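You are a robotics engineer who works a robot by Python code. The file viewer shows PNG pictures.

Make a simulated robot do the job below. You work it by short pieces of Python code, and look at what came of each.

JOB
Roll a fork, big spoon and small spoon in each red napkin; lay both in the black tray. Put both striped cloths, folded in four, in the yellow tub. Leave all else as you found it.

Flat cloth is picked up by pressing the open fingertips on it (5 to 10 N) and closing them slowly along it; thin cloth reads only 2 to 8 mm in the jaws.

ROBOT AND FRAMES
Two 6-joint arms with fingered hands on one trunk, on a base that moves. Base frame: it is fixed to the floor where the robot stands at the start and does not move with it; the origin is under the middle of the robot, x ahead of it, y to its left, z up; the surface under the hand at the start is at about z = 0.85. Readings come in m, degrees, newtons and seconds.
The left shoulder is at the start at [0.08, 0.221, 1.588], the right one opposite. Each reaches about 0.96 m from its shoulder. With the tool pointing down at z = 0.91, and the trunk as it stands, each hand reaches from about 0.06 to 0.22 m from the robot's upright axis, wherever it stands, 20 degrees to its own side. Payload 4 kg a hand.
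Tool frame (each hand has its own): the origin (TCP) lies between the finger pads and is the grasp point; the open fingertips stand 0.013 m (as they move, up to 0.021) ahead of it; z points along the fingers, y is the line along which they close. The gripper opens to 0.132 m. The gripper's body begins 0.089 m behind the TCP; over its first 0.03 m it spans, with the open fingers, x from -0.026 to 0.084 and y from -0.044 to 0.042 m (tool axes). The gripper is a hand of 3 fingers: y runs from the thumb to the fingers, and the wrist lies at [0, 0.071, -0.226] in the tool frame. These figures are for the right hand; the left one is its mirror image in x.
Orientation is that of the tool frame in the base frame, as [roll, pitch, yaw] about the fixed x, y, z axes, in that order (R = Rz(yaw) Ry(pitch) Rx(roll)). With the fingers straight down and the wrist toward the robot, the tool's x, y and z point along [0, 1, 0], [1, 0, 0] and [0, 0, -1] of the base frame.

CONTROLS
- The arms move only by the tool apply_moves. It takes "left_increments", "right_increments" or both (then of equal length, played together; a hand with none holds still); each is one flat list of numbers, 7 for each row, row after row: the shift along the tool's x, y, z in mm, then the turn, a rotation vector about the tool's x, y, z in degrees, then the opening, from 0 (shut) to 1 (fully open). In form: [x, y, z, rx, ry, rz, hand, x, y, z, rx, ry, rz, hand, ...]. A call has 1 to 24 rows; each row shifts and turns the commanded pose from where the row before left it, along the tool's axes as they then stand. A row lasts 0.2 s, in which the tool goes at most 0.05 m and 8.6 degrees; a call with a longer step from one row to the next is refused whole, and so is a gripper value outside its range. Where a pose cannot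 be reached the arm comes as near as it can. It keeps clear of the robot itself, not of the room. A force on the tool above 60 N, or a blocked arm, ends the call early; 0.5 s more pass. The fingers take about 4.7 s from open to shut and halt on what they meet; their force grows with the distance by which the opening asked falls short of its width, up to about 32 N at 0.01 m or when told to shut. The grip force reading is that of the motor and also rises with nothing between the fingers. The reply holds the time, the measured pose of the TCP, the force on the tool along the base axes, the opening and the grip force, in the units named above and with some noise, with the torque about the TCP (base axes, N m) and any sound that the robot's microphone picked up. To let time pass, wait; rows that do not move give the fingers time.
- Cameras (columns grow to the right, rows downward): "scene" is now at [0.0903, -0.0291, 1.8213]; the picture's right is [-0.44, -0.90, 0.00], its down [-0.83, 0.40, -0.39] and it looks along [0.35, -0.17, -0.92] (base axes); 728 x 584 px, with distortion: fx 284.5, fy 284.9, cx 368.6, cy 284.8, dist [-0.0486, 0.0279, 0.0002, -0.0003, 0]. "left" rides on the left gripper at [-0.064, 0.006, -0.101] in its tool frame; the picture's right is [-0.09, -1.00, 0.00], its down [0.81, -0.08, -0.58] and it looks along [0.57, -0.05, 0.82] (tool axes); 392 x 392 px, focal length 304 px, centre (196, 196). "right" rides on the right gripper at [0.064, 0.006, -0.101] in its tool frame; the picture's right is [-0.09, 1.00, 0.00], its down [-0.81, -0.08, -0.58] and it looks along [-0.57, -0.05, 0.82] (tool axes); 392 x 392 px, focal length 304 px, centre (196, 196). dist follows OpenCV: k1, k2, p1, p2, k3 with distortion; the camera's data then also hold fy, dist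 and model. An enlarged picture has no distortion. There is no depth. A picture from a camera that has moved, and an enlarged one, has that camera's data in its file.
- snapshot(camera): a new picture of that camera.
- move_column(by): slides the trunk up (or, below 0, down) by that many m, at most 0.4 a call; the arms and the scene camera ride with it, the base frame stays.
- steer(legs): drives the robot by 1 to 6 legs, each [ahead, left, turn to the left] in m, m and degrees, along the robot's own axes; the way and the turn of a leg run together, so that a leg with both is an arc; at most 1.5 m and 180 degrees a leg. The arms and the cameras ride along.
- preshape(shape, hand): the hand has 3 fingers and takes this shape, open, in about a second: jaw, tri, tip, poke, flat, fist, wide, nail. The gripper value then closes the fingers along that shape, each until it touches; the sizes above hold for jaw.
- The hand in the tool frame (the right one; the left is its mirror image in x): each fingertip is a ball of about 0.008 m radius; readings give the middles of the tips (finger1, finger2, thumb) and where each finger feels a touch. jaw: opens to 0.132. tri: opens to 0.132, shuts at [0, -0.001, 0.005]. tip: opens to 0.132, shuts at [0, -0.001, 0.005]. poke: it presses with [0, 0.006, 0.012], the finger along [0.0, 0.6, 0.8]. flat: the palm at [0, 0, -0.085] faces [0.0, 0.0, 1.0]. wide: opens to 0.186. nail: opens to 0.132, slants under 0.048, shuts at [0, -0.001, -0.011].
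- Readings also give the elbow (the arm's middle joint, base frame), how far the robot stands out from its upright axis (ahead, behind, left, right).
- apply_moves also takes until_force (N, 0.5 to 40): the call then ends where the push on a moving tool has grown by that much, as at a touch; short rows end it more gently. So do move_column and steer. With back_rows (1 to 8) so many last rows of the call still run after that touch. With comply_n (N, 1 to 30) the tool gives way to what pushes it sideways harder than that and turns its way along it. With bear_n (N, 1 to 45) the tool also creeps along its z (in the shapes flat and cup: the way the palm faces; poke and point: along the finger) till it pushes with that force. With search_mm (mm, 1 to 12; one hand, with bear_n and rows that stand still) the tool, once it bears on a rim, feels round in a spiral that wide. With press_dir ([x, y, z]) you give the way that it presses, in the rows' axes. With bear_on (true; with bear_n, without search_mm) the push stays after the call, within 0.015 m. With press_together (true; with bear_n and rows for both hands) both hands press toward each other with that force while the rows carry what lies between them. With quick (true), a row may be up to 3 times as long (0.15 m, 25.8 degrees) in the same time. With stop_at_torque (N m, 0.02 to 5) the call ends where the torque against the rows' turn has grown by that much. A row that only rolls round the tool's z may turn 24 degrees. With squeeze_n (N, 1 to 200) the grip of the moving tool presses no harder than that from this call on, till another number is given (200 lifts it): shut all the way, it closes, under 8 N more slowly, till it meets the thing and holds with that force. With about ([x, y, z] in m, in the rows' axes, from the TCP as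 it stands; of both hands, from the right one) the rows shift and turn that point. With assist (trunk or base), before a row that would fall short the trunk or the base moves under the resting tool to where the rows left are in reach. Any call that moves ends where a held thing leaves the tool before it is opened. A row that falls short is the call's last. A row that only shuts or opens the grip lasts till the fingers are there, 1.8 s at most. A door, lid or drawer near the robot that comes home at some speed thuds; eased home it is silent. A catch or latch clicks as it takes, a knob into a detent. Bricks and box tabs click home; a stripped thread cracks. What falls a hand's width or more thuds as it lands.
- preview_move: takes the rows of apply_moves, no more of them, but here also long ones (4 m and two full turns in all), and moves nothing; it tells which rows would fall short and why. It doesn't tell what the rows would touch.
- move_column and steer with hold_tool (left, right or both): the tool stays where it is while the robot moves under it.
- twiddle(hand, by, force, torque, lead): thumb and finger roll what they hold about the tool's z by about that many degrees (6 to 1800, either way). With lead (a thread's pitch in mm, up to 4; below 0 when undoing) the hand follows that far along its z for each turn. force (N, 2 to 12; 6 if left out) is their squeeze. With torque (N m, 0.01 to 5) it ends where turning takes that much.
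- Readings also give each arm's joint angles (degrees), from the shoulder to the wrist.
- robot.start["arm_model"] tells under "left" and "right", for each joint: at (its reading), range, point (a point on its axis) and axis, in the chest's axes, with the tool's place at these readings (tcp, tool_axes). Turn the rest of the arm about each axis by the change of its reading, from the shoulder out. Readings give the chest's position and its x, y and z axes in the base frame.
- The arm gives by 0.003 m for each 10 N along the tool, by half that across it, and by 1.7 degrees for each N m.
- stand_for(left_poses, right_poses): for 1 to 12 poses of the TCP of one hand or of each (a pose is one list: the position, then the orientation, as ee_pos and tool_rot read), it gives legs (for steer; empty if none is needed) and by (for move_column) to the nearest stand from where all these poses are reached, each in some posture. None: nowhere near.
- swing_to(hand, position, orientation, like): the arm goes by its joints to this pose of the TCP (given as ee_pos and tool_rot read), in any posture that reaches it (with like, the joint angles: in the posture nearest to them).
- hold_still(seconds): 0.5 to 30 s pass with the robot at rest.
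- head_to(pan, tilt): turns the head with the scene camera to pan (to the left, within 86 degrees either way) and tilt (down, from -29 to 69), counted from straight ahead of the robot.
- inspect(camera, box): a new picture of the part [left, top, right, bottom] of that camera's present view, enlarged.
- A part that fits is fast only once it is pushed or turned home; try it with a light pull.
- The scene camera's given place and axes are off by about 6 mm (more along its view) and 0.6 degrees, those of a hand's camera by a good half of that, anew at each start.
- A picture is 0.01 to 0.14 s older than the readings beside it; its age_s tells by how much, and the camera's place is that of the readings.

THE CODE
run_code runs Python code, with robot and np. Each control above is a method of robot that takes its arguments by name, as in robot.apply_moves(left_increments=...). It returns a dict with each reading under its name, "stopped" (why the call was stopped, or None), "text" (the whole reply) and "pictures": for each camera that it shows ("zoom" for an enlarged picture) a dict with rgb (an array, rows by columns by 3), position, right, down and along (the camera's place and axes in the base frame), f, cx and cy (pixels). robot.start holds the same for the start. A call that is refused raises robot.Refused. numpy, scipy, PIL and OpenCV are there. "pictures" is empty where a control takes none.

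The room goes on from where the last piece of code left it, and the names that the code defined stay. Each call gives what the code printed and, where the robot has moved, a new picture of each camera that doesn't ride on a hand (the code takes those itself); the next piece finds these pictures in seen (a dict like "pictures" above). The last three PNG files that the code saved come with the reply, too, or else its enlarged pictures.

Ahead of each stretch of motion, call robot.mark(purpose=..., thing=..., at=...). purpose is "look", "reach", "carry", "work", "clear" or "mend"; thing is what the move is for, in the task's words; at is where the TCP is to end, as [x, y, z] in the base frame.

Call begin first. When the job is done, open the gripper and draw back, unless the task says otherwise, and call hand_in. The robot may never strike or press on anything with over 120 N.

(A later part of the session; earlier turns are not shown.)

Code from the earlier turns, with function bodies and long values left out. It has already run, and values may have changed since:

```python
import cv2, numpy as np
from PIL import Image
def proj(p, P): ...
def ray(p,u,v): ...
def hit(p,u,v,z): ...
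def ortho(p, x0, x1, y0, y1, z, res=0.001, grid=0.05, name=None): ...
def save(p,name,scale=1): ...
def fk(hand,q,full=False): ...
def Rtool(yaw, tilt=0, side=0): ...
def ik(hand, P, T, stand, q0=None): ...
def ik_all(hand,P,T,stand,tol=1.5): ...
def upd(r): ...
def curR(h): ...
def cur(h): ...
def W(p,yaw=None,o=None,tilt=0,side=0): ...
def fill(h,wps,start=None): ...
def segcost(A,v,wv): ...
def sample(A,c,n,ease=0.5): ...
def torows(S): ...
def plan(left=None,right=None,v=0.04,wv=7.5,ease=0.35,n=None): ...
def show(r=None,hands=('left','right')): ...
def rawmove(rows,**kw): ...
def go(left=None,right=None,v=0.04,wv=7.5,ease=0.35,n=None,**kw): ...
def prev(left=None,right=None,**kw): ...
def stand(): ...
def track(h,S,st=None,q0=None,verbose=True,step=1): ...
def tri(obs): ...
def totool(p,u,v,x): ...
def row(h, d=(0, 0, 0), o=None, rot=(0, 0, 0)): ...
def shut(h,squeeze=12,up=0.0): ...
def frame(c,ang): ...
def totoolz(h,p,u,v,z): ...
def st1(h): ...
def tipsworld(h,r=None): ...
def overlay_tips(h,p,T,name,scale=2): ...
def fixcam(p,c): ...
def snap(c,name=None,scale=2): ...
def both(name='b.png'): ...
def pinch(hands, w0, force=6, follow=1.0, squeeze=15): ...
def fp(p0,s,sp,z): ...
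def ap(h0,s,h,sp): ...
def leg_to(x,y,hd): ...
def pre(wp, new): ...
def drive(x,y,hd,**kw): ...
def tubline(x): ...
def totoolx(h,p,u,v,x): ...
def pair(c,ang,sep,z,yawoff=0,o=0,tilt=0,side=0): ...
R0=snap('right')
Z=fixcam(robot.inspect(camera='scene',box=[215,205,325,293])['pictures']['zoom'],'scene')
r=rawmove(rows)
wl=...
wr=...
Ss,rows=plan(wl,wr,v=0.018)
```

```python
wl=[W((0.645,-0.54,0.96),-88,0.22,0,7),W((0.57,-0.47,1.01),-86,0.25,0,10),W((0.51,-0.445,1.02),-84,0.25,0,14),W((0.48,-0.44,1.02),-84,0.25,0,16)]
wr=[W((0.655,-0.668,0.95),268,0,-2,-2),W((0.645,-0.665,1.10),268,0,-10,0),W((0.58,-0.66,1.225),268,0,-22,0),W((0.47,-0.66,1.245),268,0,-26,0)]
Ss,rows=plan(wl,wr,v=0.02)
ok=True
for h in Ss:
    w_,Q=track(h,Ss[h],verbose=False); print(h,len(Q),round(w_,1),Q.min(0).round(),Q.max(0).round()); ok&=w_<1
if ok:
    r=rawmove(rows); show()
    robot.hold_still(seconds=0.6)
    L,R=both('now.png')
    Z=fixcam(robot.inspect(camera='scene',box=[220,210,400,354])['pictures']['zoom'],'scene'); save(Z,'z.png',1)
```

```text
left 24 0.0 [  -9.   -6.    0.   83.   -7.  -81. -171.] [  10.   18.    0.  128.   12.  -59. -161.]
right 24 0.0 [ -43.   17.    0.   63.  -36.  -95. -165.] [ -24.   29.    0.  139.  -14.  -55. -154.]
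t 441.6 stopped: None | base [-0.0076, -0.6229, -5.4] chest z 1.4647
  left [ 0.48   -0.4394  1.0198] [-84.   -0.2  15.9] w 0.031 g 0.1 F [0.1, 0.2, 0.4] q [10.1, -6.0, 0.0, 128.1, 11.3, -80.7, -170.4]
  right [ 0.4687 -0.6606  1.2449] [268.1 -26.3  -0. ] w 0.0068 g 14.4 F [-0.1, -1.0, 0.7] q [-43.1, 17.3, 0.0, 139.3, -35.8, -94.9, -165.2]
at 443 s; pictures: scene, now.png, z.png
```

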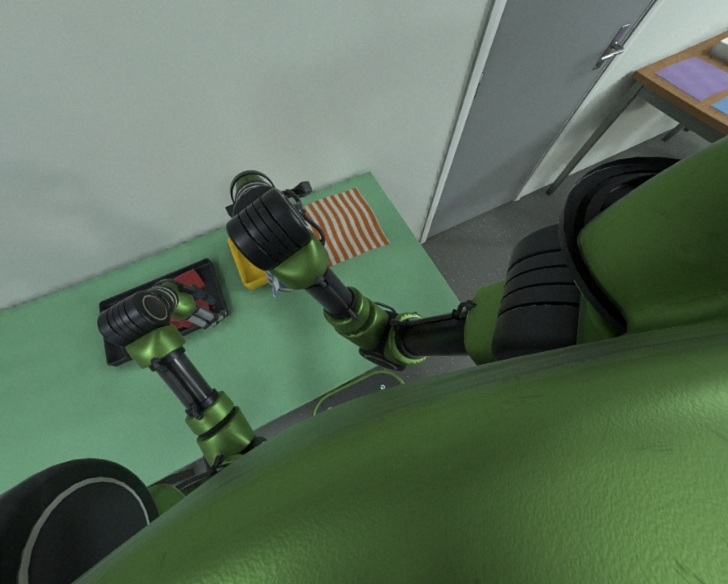

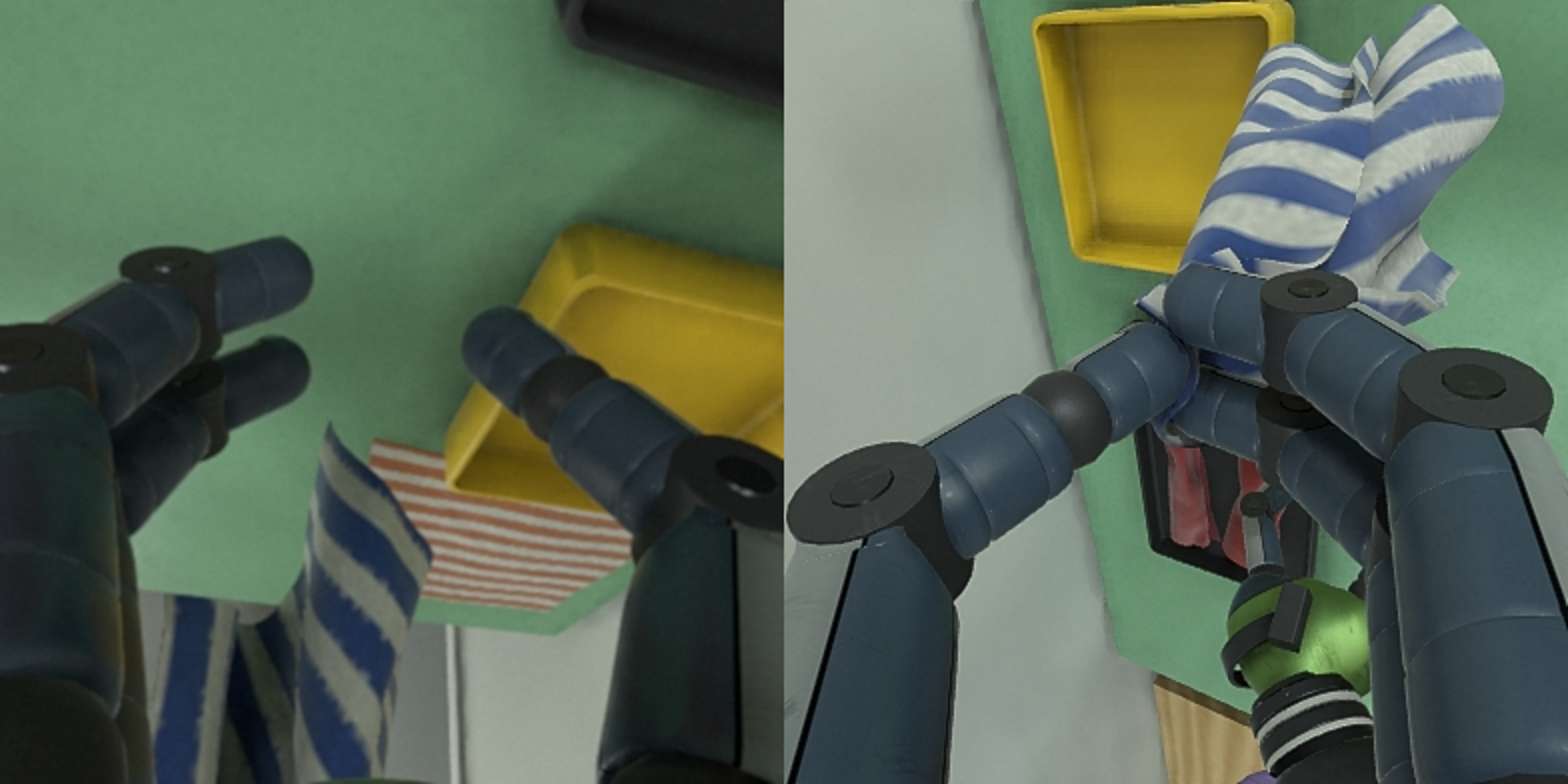

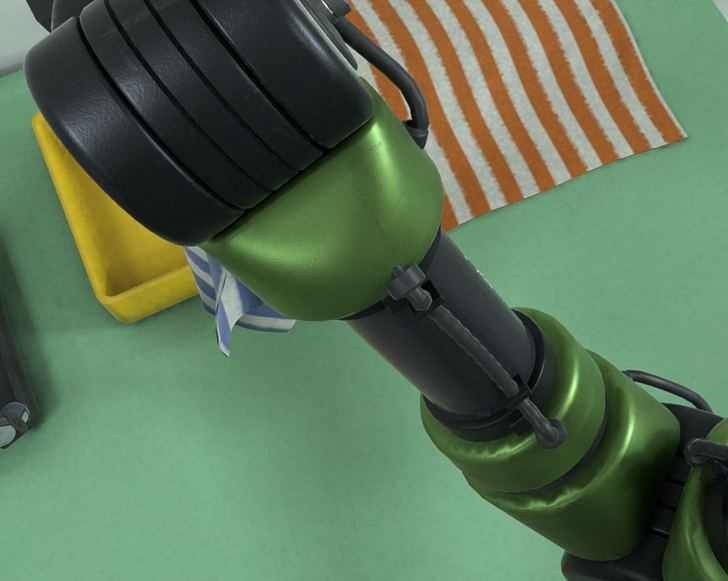

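```python
ZL=fixcam(robot.inspect(camera='left',box=[40,192,240,392])['pictures']['zoom'],'left')
ZR=fixcam(robot.inspect(camera='right',box=[190,0,370,180])['pictures']['zoom'],'right')
Image.fromarray(np.hstack([np.rot90(ZL['rgb'],2),ZR['rgb']])).resize((1568,784),Image.BICUBIC).save('z.png')
Zs=fixcam(robot.inspect(camera='scene',box=[245,255,315,311])['pictures']['zoom'],'scene'); save(Zs,'s.png',1)
for uv in [(165,595),(237,603)]:
    print(tri([(L,uv[0]/2,uv[1]/2),(Z,226,355)]))
    print(tri([(L,uv[0]/2,uv[1]/2),(R,(1460-784)/2,272/2)]))
    print(tri([(L,uv[0]/2,uv[1]/2),(R,(1447-784)/2,304/2)]))
```

```text
(array([ 0.4222, -0.5869,  1.0191]), [array([-2. , -1.4]), array([-0.6, -2.8])])
(array([ 0.4272, -0.5839,  1.0212]), [array([3.8, 0.5]), array([2.8, 0.7])])
(array([ 0.4303, -0.5683,  1.0266]), [array([4.7, 0.6]), array([3.2, 0.8])])
(array([ 0.438 , -0.588 ,  1.0135]), [array([-14.6, -10.2]), array([ -6.4, -20. ])])
(array([ 0.4401, -0.5849,  1.021 ]), [array([-14. ,  -1.8]), array([-10.9,  -1.3])])
(array([ 0.4424, -0.5693,  1.0264]), [array([-13.1,  -1.8]), array([-9.3, -1.3])])
at 448 s; pictures: z.png, s.png
```

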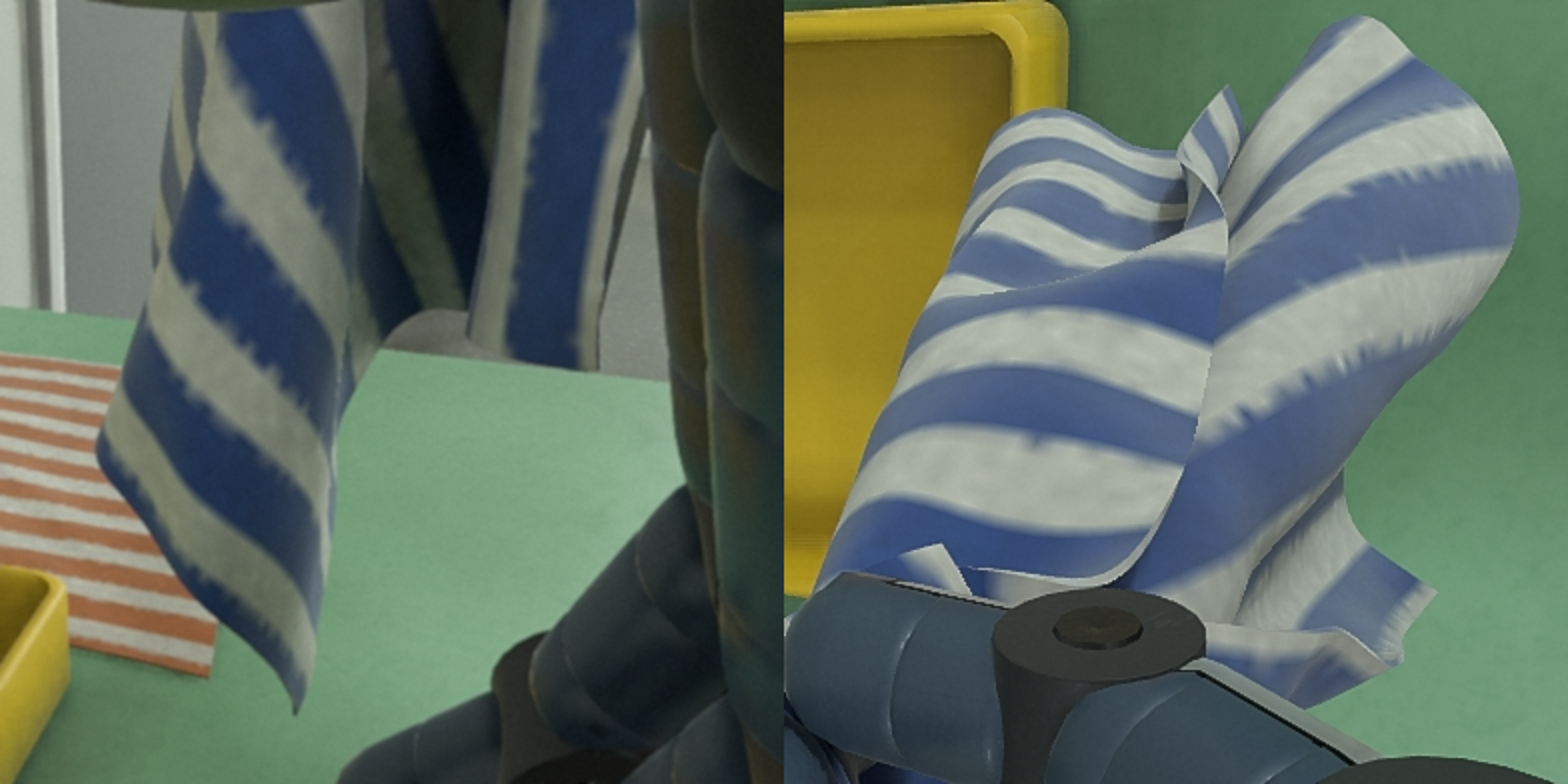

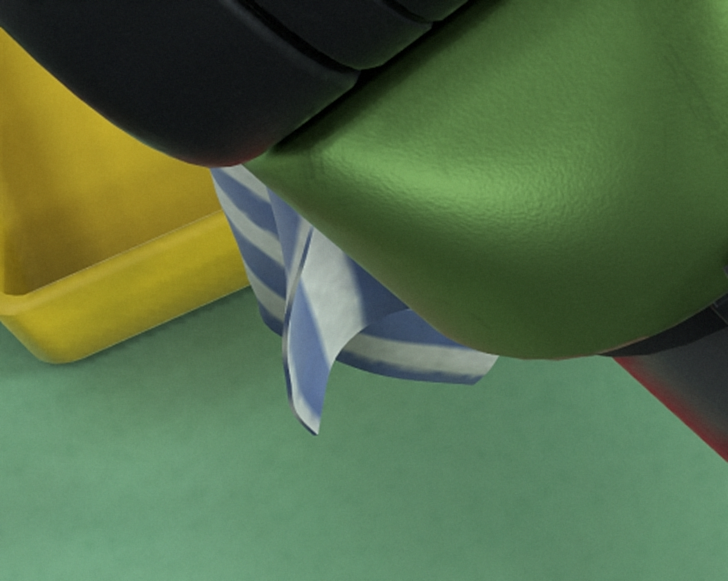

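```python
def zl(u,v): return (391-u/2,391-v/2)
def zr(u,v): return ((u-784)/2,v/2)
B,e=tri([(ZL,*zl(598,370)),(ZR,*zr(1436,592)),(Zs,318,435)]); print(B,e)
B1,e=tri([(ZL,*zl(507,355)),(ZR,*zr(1368,545))]); print(B1,e)
B2,e=tri([(ZL,*zl(470,338)),(ZR,*zr(1344,500))]); print(B2,e)
print(tri([(ZL,*zl(507,355)),(Zs,330,372)]))
d=B2-B; print('dir',np.degrees(np.arctan2(d[1],d[0])),np.linalg.norm(d))
for yaw in (-52,-60,-70):
  for sd in (35,50):
    Rm=Rtool(yaw,0,sd); hdir=np.array([np.cos(np.radians(yaw)),np.sin(np.radians(yaw)),0])
    T=B+0.012*hdir+np.array([0,0,0.02])
    print(yaw,sd); track('left',[W(T-0.05*Rm[:,2],yaw,0.38,0,sd),W(T,yaw,0.38,0,sd)])
```

```text
[ 0.4261 -0.5865  1.019 ] [array([-1.7, -1.9]), array([ 6.3, -5.5]), array([-14.6,  -7.9])]
[ 0.4438 -0.5937  1.0185] [array([1. , 0.2]), array([0.9, 0.2])]
[ 0.4505 -0.604   1.0177] [array([0.1, 0.1]), array([0.1, 0. ])]
(array([ 0.4408, -0.5984,  1.0155]), [array([-4.9, -3.6]), array([-2.7, -9.3])])
dir -35.63410625343654 0.030058781727737172
-52 35
[  0.416  -0.573   1.08  -52.      0.     35.   ] [ -24.  -19.  145.  -25.  -80. -106.] 0.0
[  0.434  -0.596   1.039 -52.      0.     35.   ] [ -26.  -18.  136.  -28.  -75. -101.] 0.0
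-52 50
[  0.41   -0.566   1.071 -52.      0.     50.   ] [-16. -32. 143. -19. -54. -98.] 0.0
[  0.434  -0.596   1.039 -52.      0.     50.   ] [-22. -27. 135. -25. -52. -91.] 0.0
-60 35
[  0.418  -0.572   1.08  -60.      0.     35.   ] [ -17.  -19.  144.  -15.  -76. -117.] 0.0
[  0.432  -0.597   1.039 -60.      0.     35.   ] [ -22.  -18.  136.  -19.  -70. -111.] 0.0
-60 50
[  0.413  -0.564   1.071 -60.      0.     50.   ] [  -7.  -30.  142.    0.  -52. -118.] 0.0
[  0.432  -0.597   1.039 -60.      0.     50.   ] [ -15.  -27.  135.   -9.  -48. -108.] 0.0
-70 35
[  0.42   -0.571   1.08  -70.      0.     35.   ] [ -11.  -17.  143.   -1.  -75. -131.] 0.0
[  0.43   -0.598   1.039 -70.      0.     35.   ] [ -16.  -18.  136.   -6.  -67. -126.] 0.0
-70 50
[  0.417  -0.562   1.071 -70.      0.     50.   ] [   2.  -26.  140.   20.  -57. -139.] 0.0
[  0.43   -0.598   1.039 -70.      0.     50.   ] [  -7.  -24.  133.   11.  -50. -130.] 0.0
at 448 s; pictures: none, as the robot has not moved
```

```python
yaw,sd=-42,45
Rm=Rtool(yaw,0,sd); hdir=np.array([np.cos(np.radians(-30)),np.sin(np.radians(-30)),0])
T=B+0.013*hdir+np.array([0,0,0.021]); print(T)
wl=[W((0.435,-0.505,1.05),-62,0.36,0,32),W(T-0.04*Rm[:,2],yaw,0.38,0,sd)]
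Ss,rows=plan(wl,None,v=0.016,wv=6)
w_,Q=track('left',Ss['left'],verbose=False); print(len(Q),round(w_,1),Q.min(0).round(),Q.max(0).round())
robot.mark(purpose='mend',thing='blue striped cloth',at=[round(float(x),3) for x in T])
if w_<1:
    r=rawmove(rows); show()
    L,R=both('now.png')
    print('B in left cam',proj(L,B)*2, 'T',proj(L,T)*2, 'B in right', proj(R,B)*2+[784,0])
    Zs=fixcam(robot.inspect(camera='scene',box=[235,250,325,322])['pictures']['zoom'],'scene'); save(Zs,'s.png',1)
```

```text
[ 0.4374 -0.593   1.04  ]
11 0.0 [ -29.  -27.    0.  128.  -37.  -81. -171.] [ 10.  -6.   0. 143.  12. -67. -83.]
t 450.5 stopped: None | base [-0.0076, -0.6229, -5.4] chest z 1.4647
  left [ 0.4168 -0.5744  1.0688] [-41.9   0.3  45. ] w 0.0484 g 0.1 F [-0.4, 0.2, 0.4] q [-29.4, -26.3, 0.0, 142.6, -36.8, -71.8, -82.7]
  right [ 0.4692 -0.6605  1.2451] [268.1 -26.3  -0. ] w 0.0062 g 14.9 F [-0.2, -1.0, 0.9] q [-43.0, 17.4, 0.0, 139.1, -35.7, -94.9, -165.2]
B in left cam [388.0414 158.7139] T [389.8005 263.818 ] B in right [1468.982   266.9607]
at 451 s; pictures: scene, now.png, s.png
```

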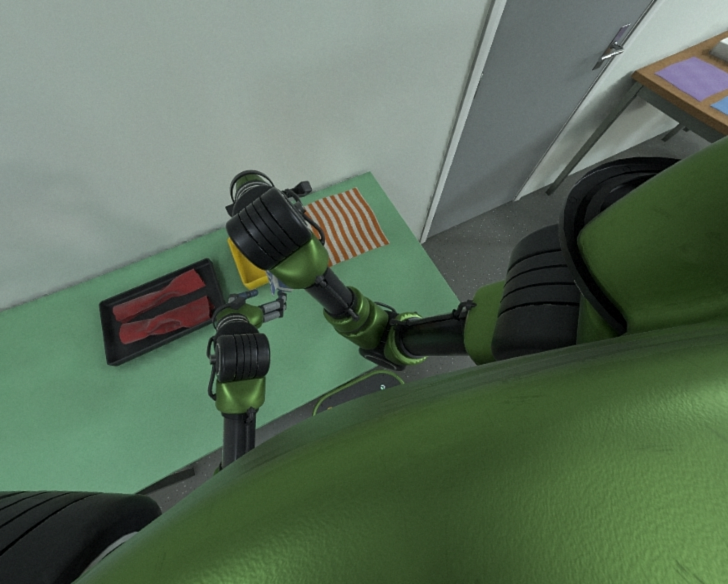

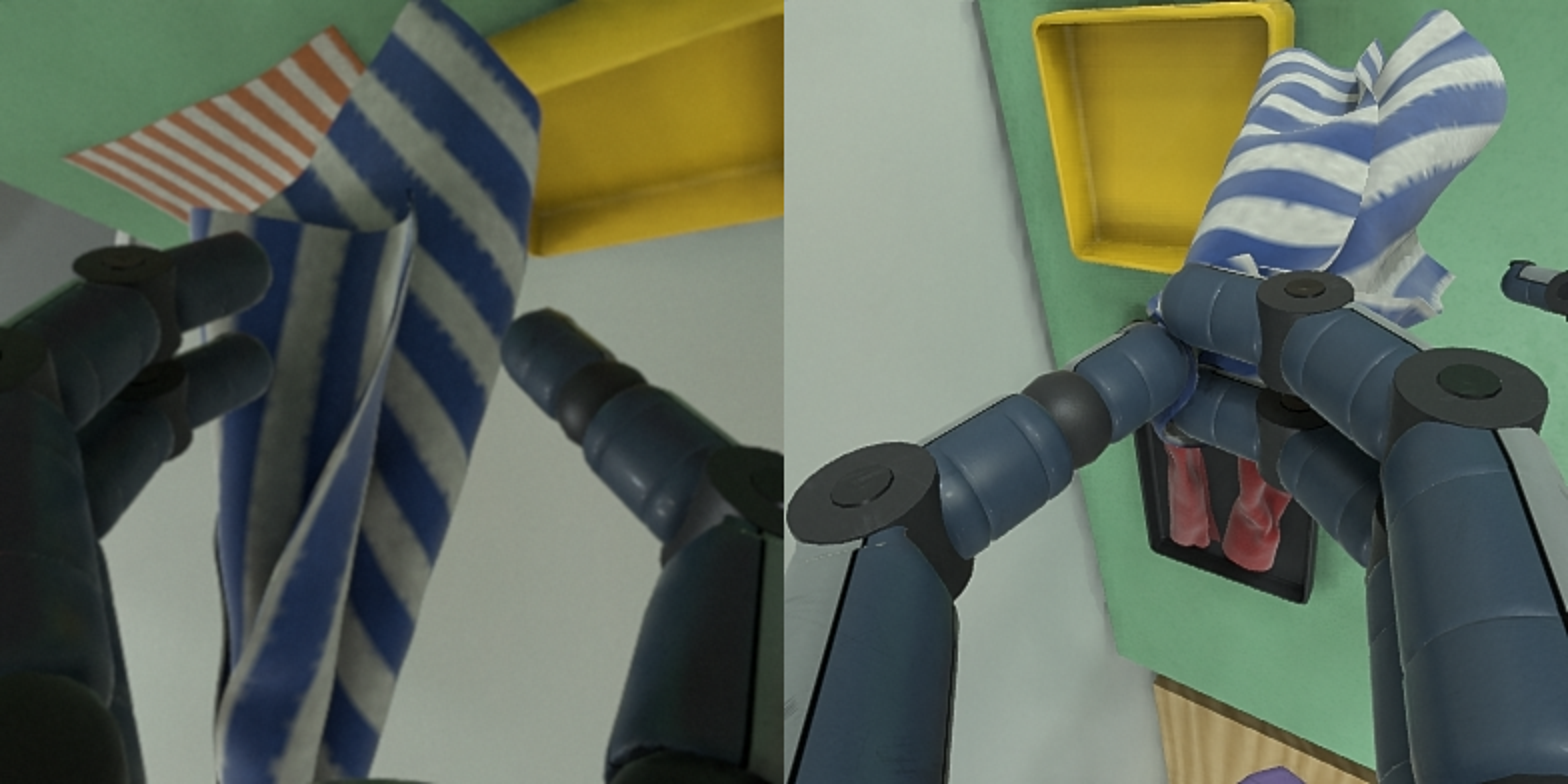

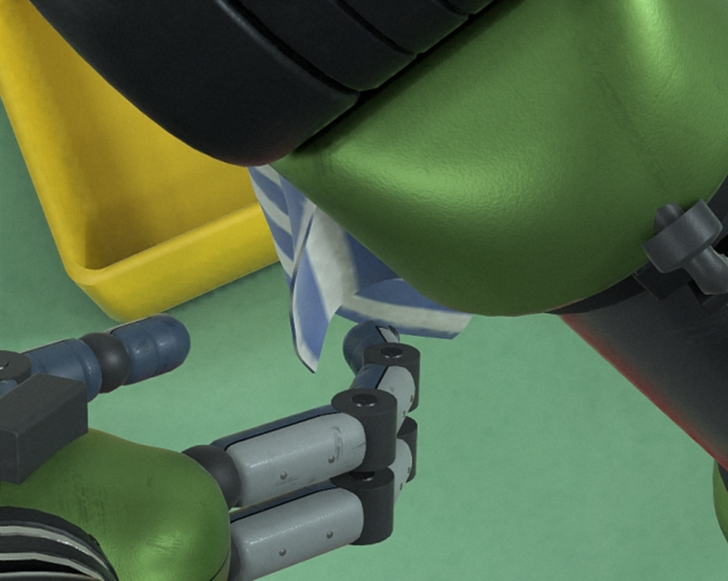

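```python
B,e=tri([(L,411/2,188/2),(R,(1457-784)/2,278/2),(Zs,314,373)]); print(B,e)
print(tri([(L,411/2,188/2),(R,(1457-784)/2,278/2)]), tri([(L,411/2,188/2),(Zs,314,373)]))
B,e=tri([(L,411/2,188/2),(R,(1457-784)/2,278/2)])
T=B+0.013*hdir+np.array([0,0,0.021]); print(T)
r=go(left=[W(T,yaw,0.3,0,sd)],v=0.008); st1('left')
L,R=both('now.png')
Zs=fixcam(robot.inspect(camera='scene',box=[235,250,325,322])['pictures']['zoom'],'scene'); save(Zs,'s.png',1)
```

```text
[ 0.4287 -0.5836  1.0238] [array([-4. , -4.4]), array([ 2.2, -1. ]), array([-13. ,  -8.7])]
(array([ 0.4307, -0.5828,  1.0252]), [array([-0.4, -0.2]), array([-0.2,  0.1])]) (array([ 0.427 , -0.5838,  1.0245]), [array([-6.7, -4.6]), array([-10.9,  -5.5])])
[ 0.4419 -0.5893  1.0462]
[0.4413, -0.5887, 1.0468] w 0.0409 g 0.0 F [-0.2, 0.3, 0.6] touch None tips [[-0.0126, 0.028, 0.0048], [0.0114, 0.0283, 0.0056], [0.0, -0.029, 0.0047]]
at 453 s; pictures: scene, now.png, s.png
```

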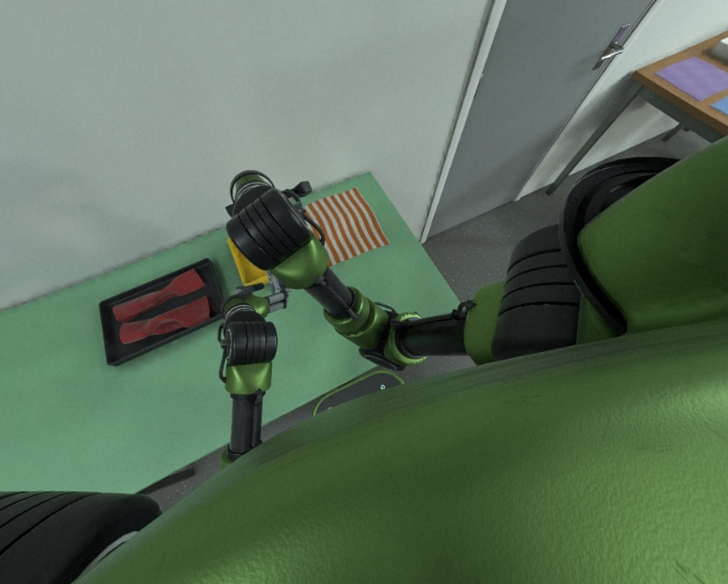

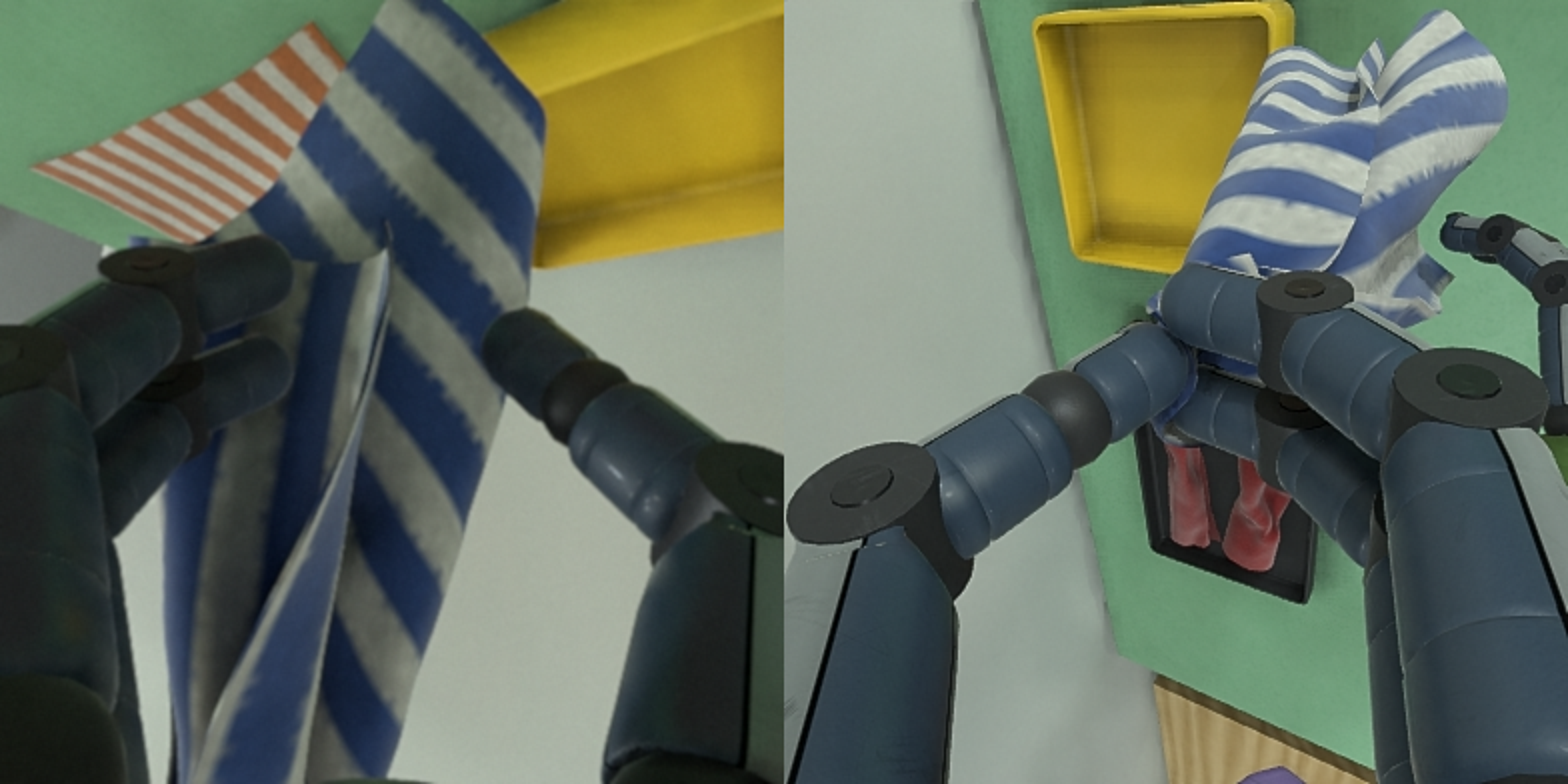

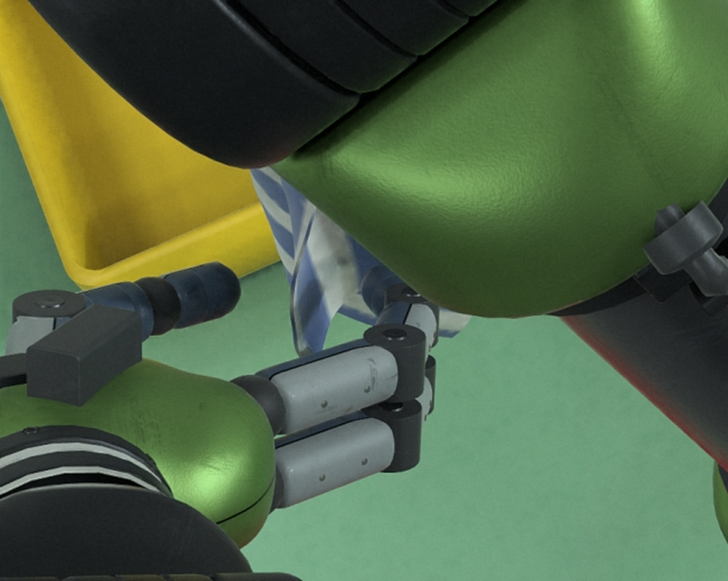

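```python
rows=np.array([[0,0,3,0,0,0,0.2],[0,0,0,0,0,0,0],[0,0,0,0,0,0,0]],float)
r=rawmove({'left':rows},squeeze_n=15); st1('left')
L,R=both('now.png')
```

```text
[0.4427, -0.5907, 1.0446] w 0.0 g 15.0 F [-0.7, 0.3, 0.4] touch None tips [[-0.0124, 0.0026, 0.0057], [0.0118, 0.004, 0.0056], [0.0005, -0.0068, 0.0042]]
at 456 s; pictures: scene, now.png
```

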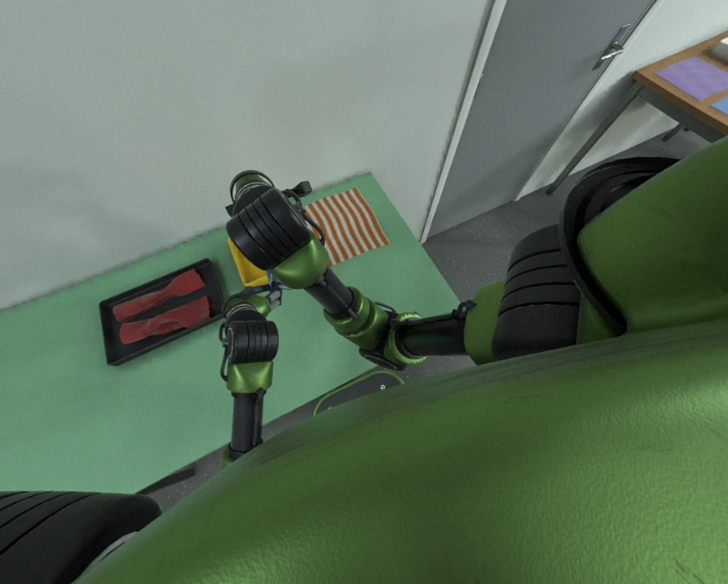

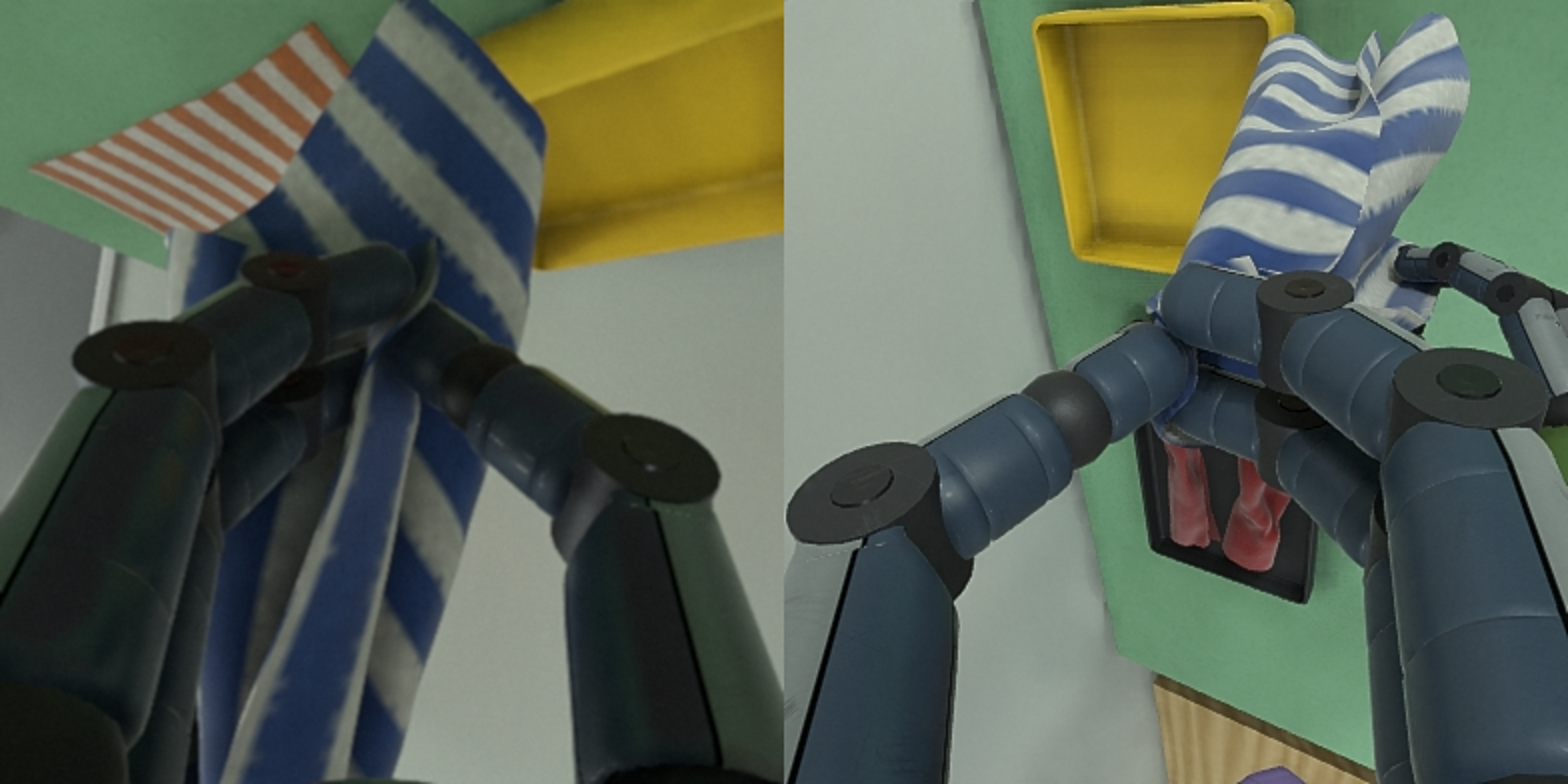

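```python
wl=[W((0.45,-0.555,1.075),-55,0,-3,28),W((0.465,-0.515,1.125),-73,0,-7,8),W((0.475,-0.495,1.16),-84,0,-10,-8)]
wr=[W((0.47,-0.685,1.235),268,0,-22,0),W((0.475,-0.71,1.20),269,0,-16,0),W((0.48,-0.722,1.16),270,0,-10,0)]
Ss,rows=plan(wl,wr,v=0.014,wv=5)
print(np.linalg.norm(Ss['left'][:,:3]-Ss['right'][:,:3],axis=1).round(3))
ok=True
for h in Ss:
    w_,Q=track(h,Ss[h],verbose=False); print(h,len(Q),round(w_,1),Q.min(0).round(),Q.max(0).round()); ok&=w_<1
robot.mark(purpose='mend',thing='blue striped cloth',at=[0.475,-0.495,1.16])
if ok:
    r=rawmove(rows); show()
    L,R=both('now.png')
    Z=fixcam(robot.inspect(camera='scene',box=[190,200,390,360])['pictures']['zoom'],'scene'); save(Z,'z.png',1)
```

```text
[0.214 0.213 0.212 0.21  0.209 0.207 0.206 0.205 0.206 0.208 0.211 0.215 0.219 0.223 0.227]
left 15 0.0 [ -29.  -23.    0.  136.  -37. -102. -170.] [-15.   8.   0. 141. -21. -69. -81.]
right 15 0.0 [ -43.   13.    0.  133.  -36.  -99. -168.] [ -28.   17.    0.  139.  -17.  -95. -165.]
t 460.1 stopped: None | base [-0.0076, -0.6229, -5.4] chest z 1.4647
  left [ 0.4755 -0.495   1.1595] [-84.  -10.1  -8. ] w 0.0 g 15.2 F [-0.2, -0.3, -0.2] q [-19.2, 7.8, 0.0, 140.1, -29.6, -102.4, -170.3]
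  right [ 0.4803 -0.7222  1.1589] [269.9  -9.8  -0.1] w 0.0059 g 14.9 F [-0.3, -0.8, 0.2] q [-27.4, 12.9, 0.0, 133.1, -16.8, -97.9, -167.7]
at 461 s; pictures: scene, now.png, z.png
```

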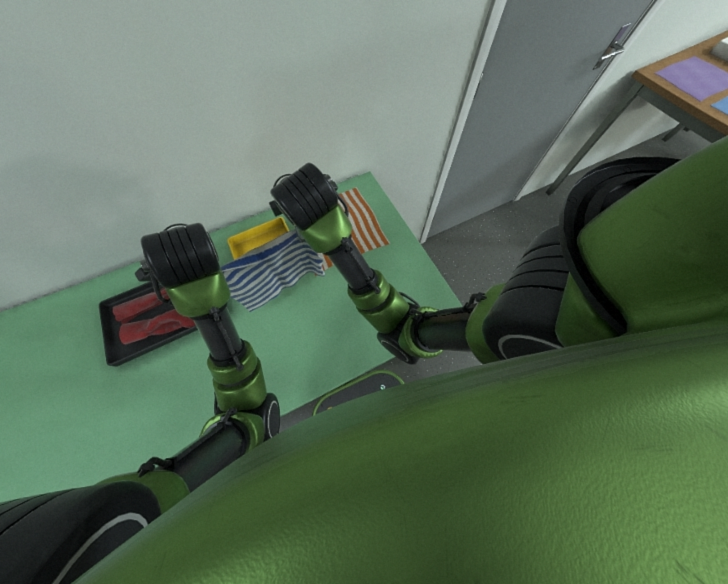

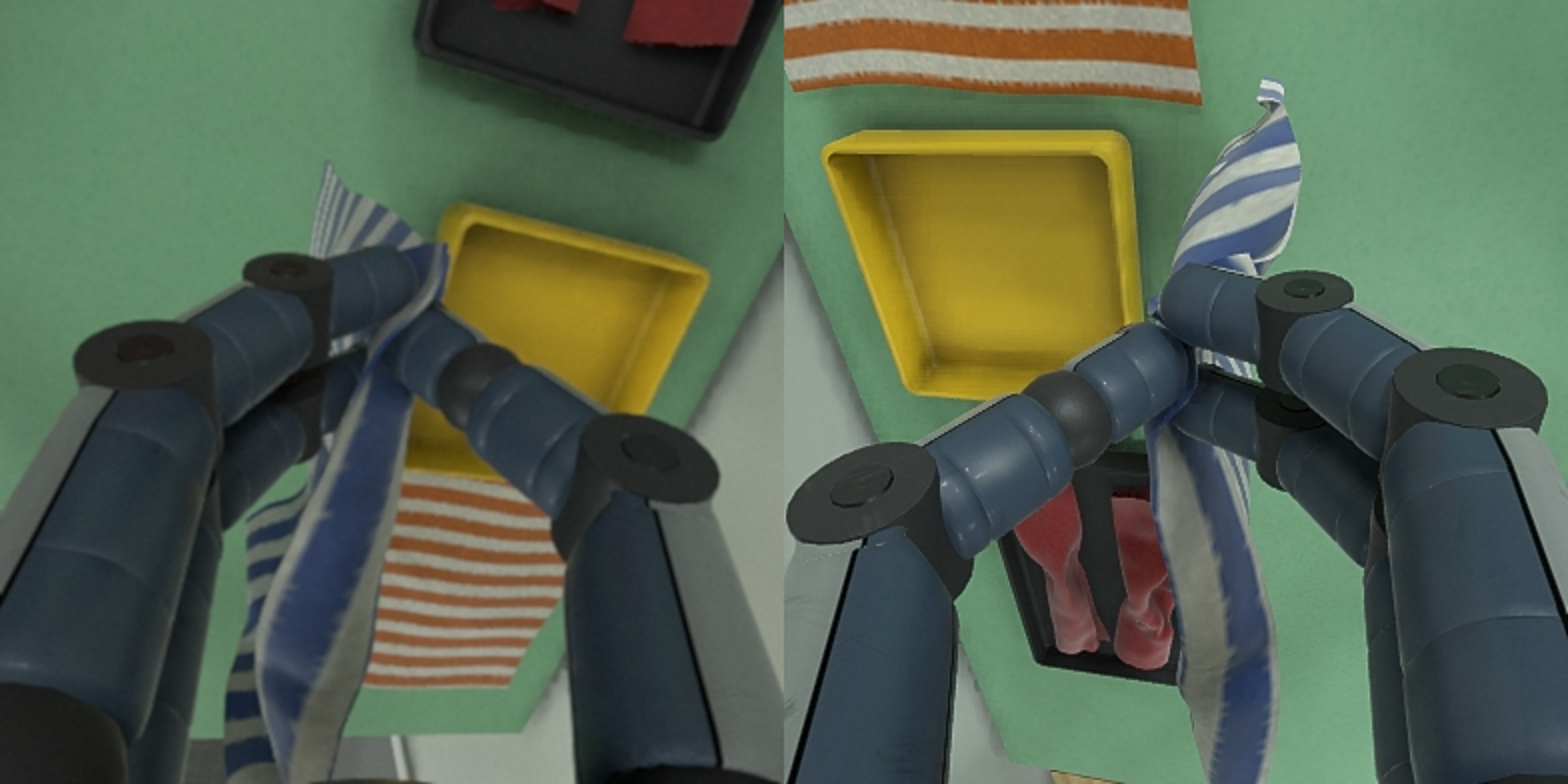

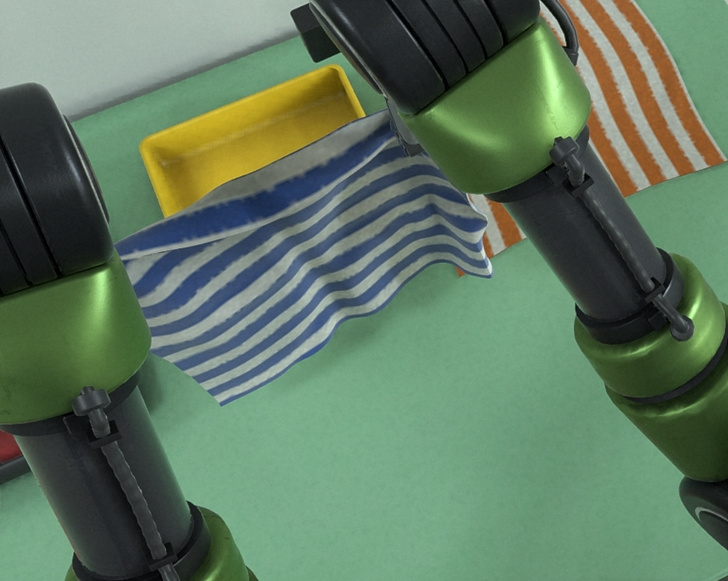

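```python
r=go([W((0.4755,-0.490,1.16),-84,0,-10,-8)],[W((0.4803,-0.7275,1.16),270,0,-10,0)],v=0.003); show()
robot.mark(purpose='mend',thing='blue striped cloth',at=[0.30,-0.50,1.16])
r=drive(-0.082,-0.725,35)
robot.hold_still(seconds=0.5)
L,R=both('now.png')
S=snap('scene')
Z=fixcam(robot.inspect(camera='scene',box=[150,190,390,382])['pictures']['zoom'],'scene'); save(Z,'z.png',1)
```

```text
t 462.1 stopped: None | base [-0.0076, -0.6229, -5.4] chest z 1.4647
  left [ 0.4758 -0.4904  1.16  ] [-84.  -10.1  -8. ] w 0.0 g 14.8 F [-0.2, -2.5, 0.0] q [-18.4, 7.7, 0.0, 140.3, -29.0, -102.3, -170.8]
  right [ 0.4804 -0.7266  1.1599] [269.9  -9.8  -0.1] w 0.0059 g 15.4 F [-0.8, 0.8, 0.1] q [-26.7, 12.9, 0.0, 133.4, -16.2, -98.0, -168.1]
t 464.6 stopped: None | base [-0.0805, -0.7238, 34.9] chest z 1.4647
  left [ 0.2021 -0.3084  1.1598] [-43.7  -9.9  -8. ] w 0.0 g 14.8 F [0.9, -1.2, 0.0] q [-18.4, 7.9, 0.0, 140.2, -28.9, -102.5, -170.8]
  right [ 0.3582 -0.4855  1.1599] [310.2  -9.7  -0.1] w 0.0056 g 14.9 F [-0.8, 0.4, -0.1] q [-26.7, 12.9, 0.0, 133.4, -16.2, -98.1, -168.2]
at 466 s; pictures: scene, now.png, z.png
```

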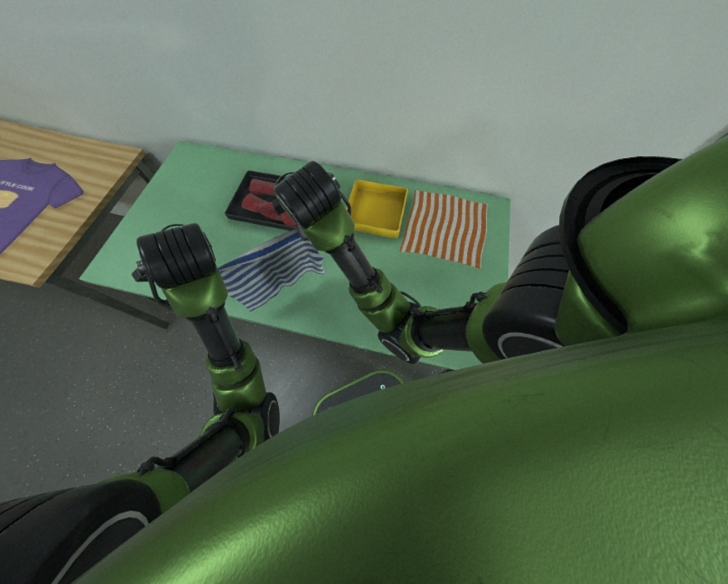

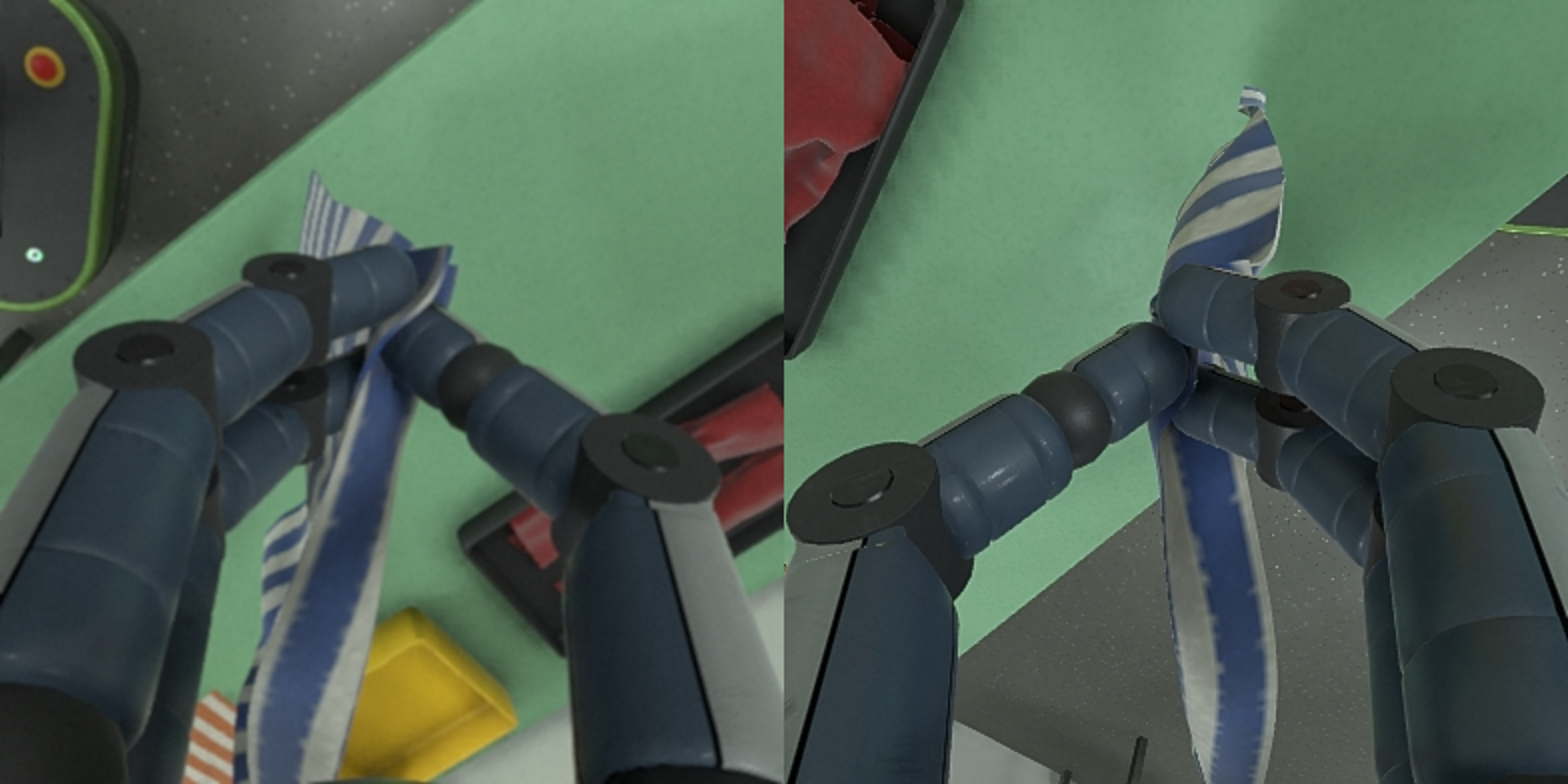

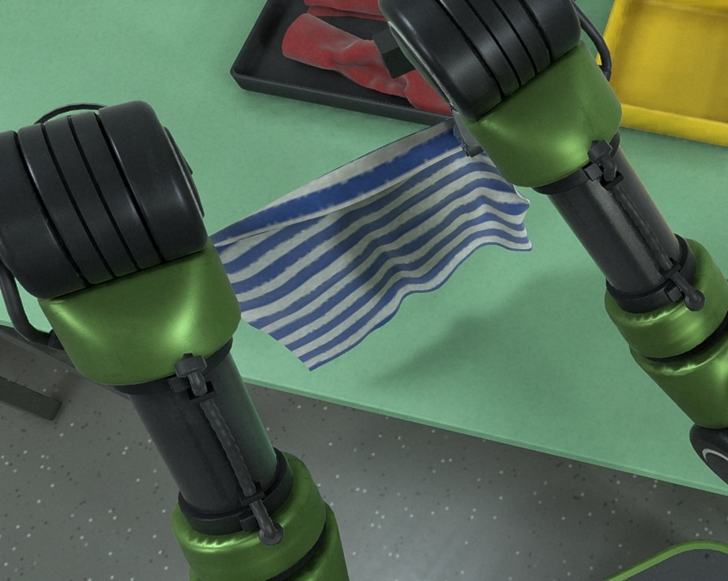

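```python
Cc,e=tri([(L,313/2,171/2),(Z,311,370)]); print(Cc,e)
for uv in [(1243,88),(1265,92),(1250,87)]:
    print(tri([(R,(uv[0]-784)/2,uv[1]/2),(Z,532,250)]))
Dd,e=tri([(R,(1243-784)/2,88/2),(Z,532,250)])
lp,rp=cur('left')[:3],cur('right')[:3]
fu=np.array([np.cos(np.radians(41.4)),np.sin(np.radians(41.4)),0]); uu=np.array([fu[1],-fu[0],0])
for nm,p in (('L',lp),('R',rp),('C',Cc),('D',Dd)): print(nm,round((p-lp)@fu,4),round((p-lp)@uu,4),round(p[2],4))
```

```text
[ 0.2073 -0.3081  0.8906] [array([-0.2, -0.3]), array([ 0.2, -0.4])]
(array([ 0.3687, -0.4924,  0.8953]), [array([ 3. , -5.6]), array([-5.8, -0.6])])
(array([ 0.3592, -0.4995,  0.9163]), [array([ 2.2, -4.1]), array([-4.1, -0.4])])
(array([ 0.3662, -0.4949,  0.9009]), [array([ 2.5, -4.7]), array([-4.8, -0.5])])
L 0.0 0.0 1.1598
R -0.0 0.2361 1.1599
C 0.0041 0.0032 0.8906
D 0.0033 0.2482 0.8953
at 466 s; pictures: none, as the robot has not moved
```

```python
E0=np.array([0.325,-0.49,0])
def sp(s,z,tilt,dz=0.014,ds=0.0,sep=0.236,du=0.0,o=0,yl=-45,yr=306,sl=-8):
    c=E0+s*fu+du*uu
    return W(c-uu*sep/2+[0,0,z],yl,o,tilt,sl), W(c+uu*sep/2+ds*fu+[0,0,z-dz],yr,o,tilt,0)
P=[sp(-0.035,1.148,-10),sp(-0.012,1.118,-8),sp(0.035,1.08,-5),sp(0.095,1.032,-3),sp(0.162,0.98,0)]
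Ss,rows=plan([p[0] for p in P],[p[1] for p in P],v=0.0135)
ok=True
for h in Ss:
    w_,Q=track(h,Ss[h],verbose=False); print(h,len(Q),round(w_,1),Q.min(0).round(),Q.max(0).round()); ok&=w_<1
for p in [sp(0.1,0.96,-10),sp(0.02,0.878,-25)]:
    track('left',[p[0]]); track('right',[p[1]])
robot.mark(purpose='work',thing='blue striped cloth',at=[round(float(x),3) for x in P[-1][1][:3]])
if ok:
    r=rawmove(rows); show()
    L,R=both('now.png')
    Z=fixcam(robot.inspect(camera='scene',box=[200,190,400,350])['pictures']['zoom'],'scene'); save(Z,'z.png',1)
```

```text
left 30 0.0 [ -40.    6.    0.   90.  -43. -107. -171.] [ -18.   20.    0.  142.  -25.  -77. -155.]
right 30 1.4 [ -27.   -2.    0.   89.  -16.  -99. -172.] [  -9.   19.    0.  146.   -6.  -68. -168.]
[  0.322  -0.335   0.96  -45.    -10.     -8.   ] [ -26.    6.  103.  -35.  -71. -146.] 0.0
[  0.478  -0.512   0.946 306.    -10.      0.   ] [ -11.    3.  104.   -9.  -58. -169.] 0.0
[  0.262  -0.388   0.878 -45.    -25.     -8.   ] [ -40.  -10.  100.  -61.  -60. -113.] 0.0
[  0.418  -0.565   0.864 306.    -25.      0.   ] [ -14.  -17.  104.  -28.  -25. -148.] 0.0
at 466 s; pictures: none, as the robot has not moved
```

```python
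P=[sp(-0.032,1.146,-10,yr=304),sp(-0.012,1.118,-8,yr=303),sp(0.035,1.08,-5,yr=303),sp(0.095,1.032,-3,yr=303),sp(0.162,0.98,0,yr=304)]
Ss,rows=plan([p[0] for p in P],[p[1] for p in P],v=0.0175)
ok=True
for h in Ss:
    w_,Q=track(h,Ss[h],verbose=False); print(h,len(Q),round(w_,1),Q.min(0).round(),Q.max(0).round()); ok&=w_<1
if ok:
    r=rawmove(rows); show()
    L,R=both('now.png')
    Z=fixcam(robot.inspect(camera='scene',box=[200,190,400,350])['pictures']['zoom'],'scene'); save(Z,'z.png',1)
```

```text
left 23 0.0 [ -39.    6.    0.   90.  -43. -107. -171.] [ -18.   20.    0.  142.  -25.  -77. -155.]
right 23 0.0 [ -27.   -1.    0.   89.  -16.  -99. -171.] [ -10.   19.    0.  145.   -7.  -68. -168.]
t 474.9 stopped: None | base [-0.0805, -0.7238, 34.9] chest z 1.4647
  left [ 0.3683 -0.2965  0.981 ] [-45.1  -0.   -8.1] w 0.0 g 14.8 F [0.8, -0.7, 0.4] q [-20.1, 19.6, 0.0, 90.5, -25.3, -77.7, -154.5]
  right [ 0.5236 -0.4727  0.9671] [303.7  -0.2   0. ] w 0.0056 g 15.2 F [-1.0, -0.2, 0.6] q [-9.7, 18.6, 0.0, 89.9, -7.4, -68.8, -169.1]
at 476 s; pictures: scene, now.png, z.png
```

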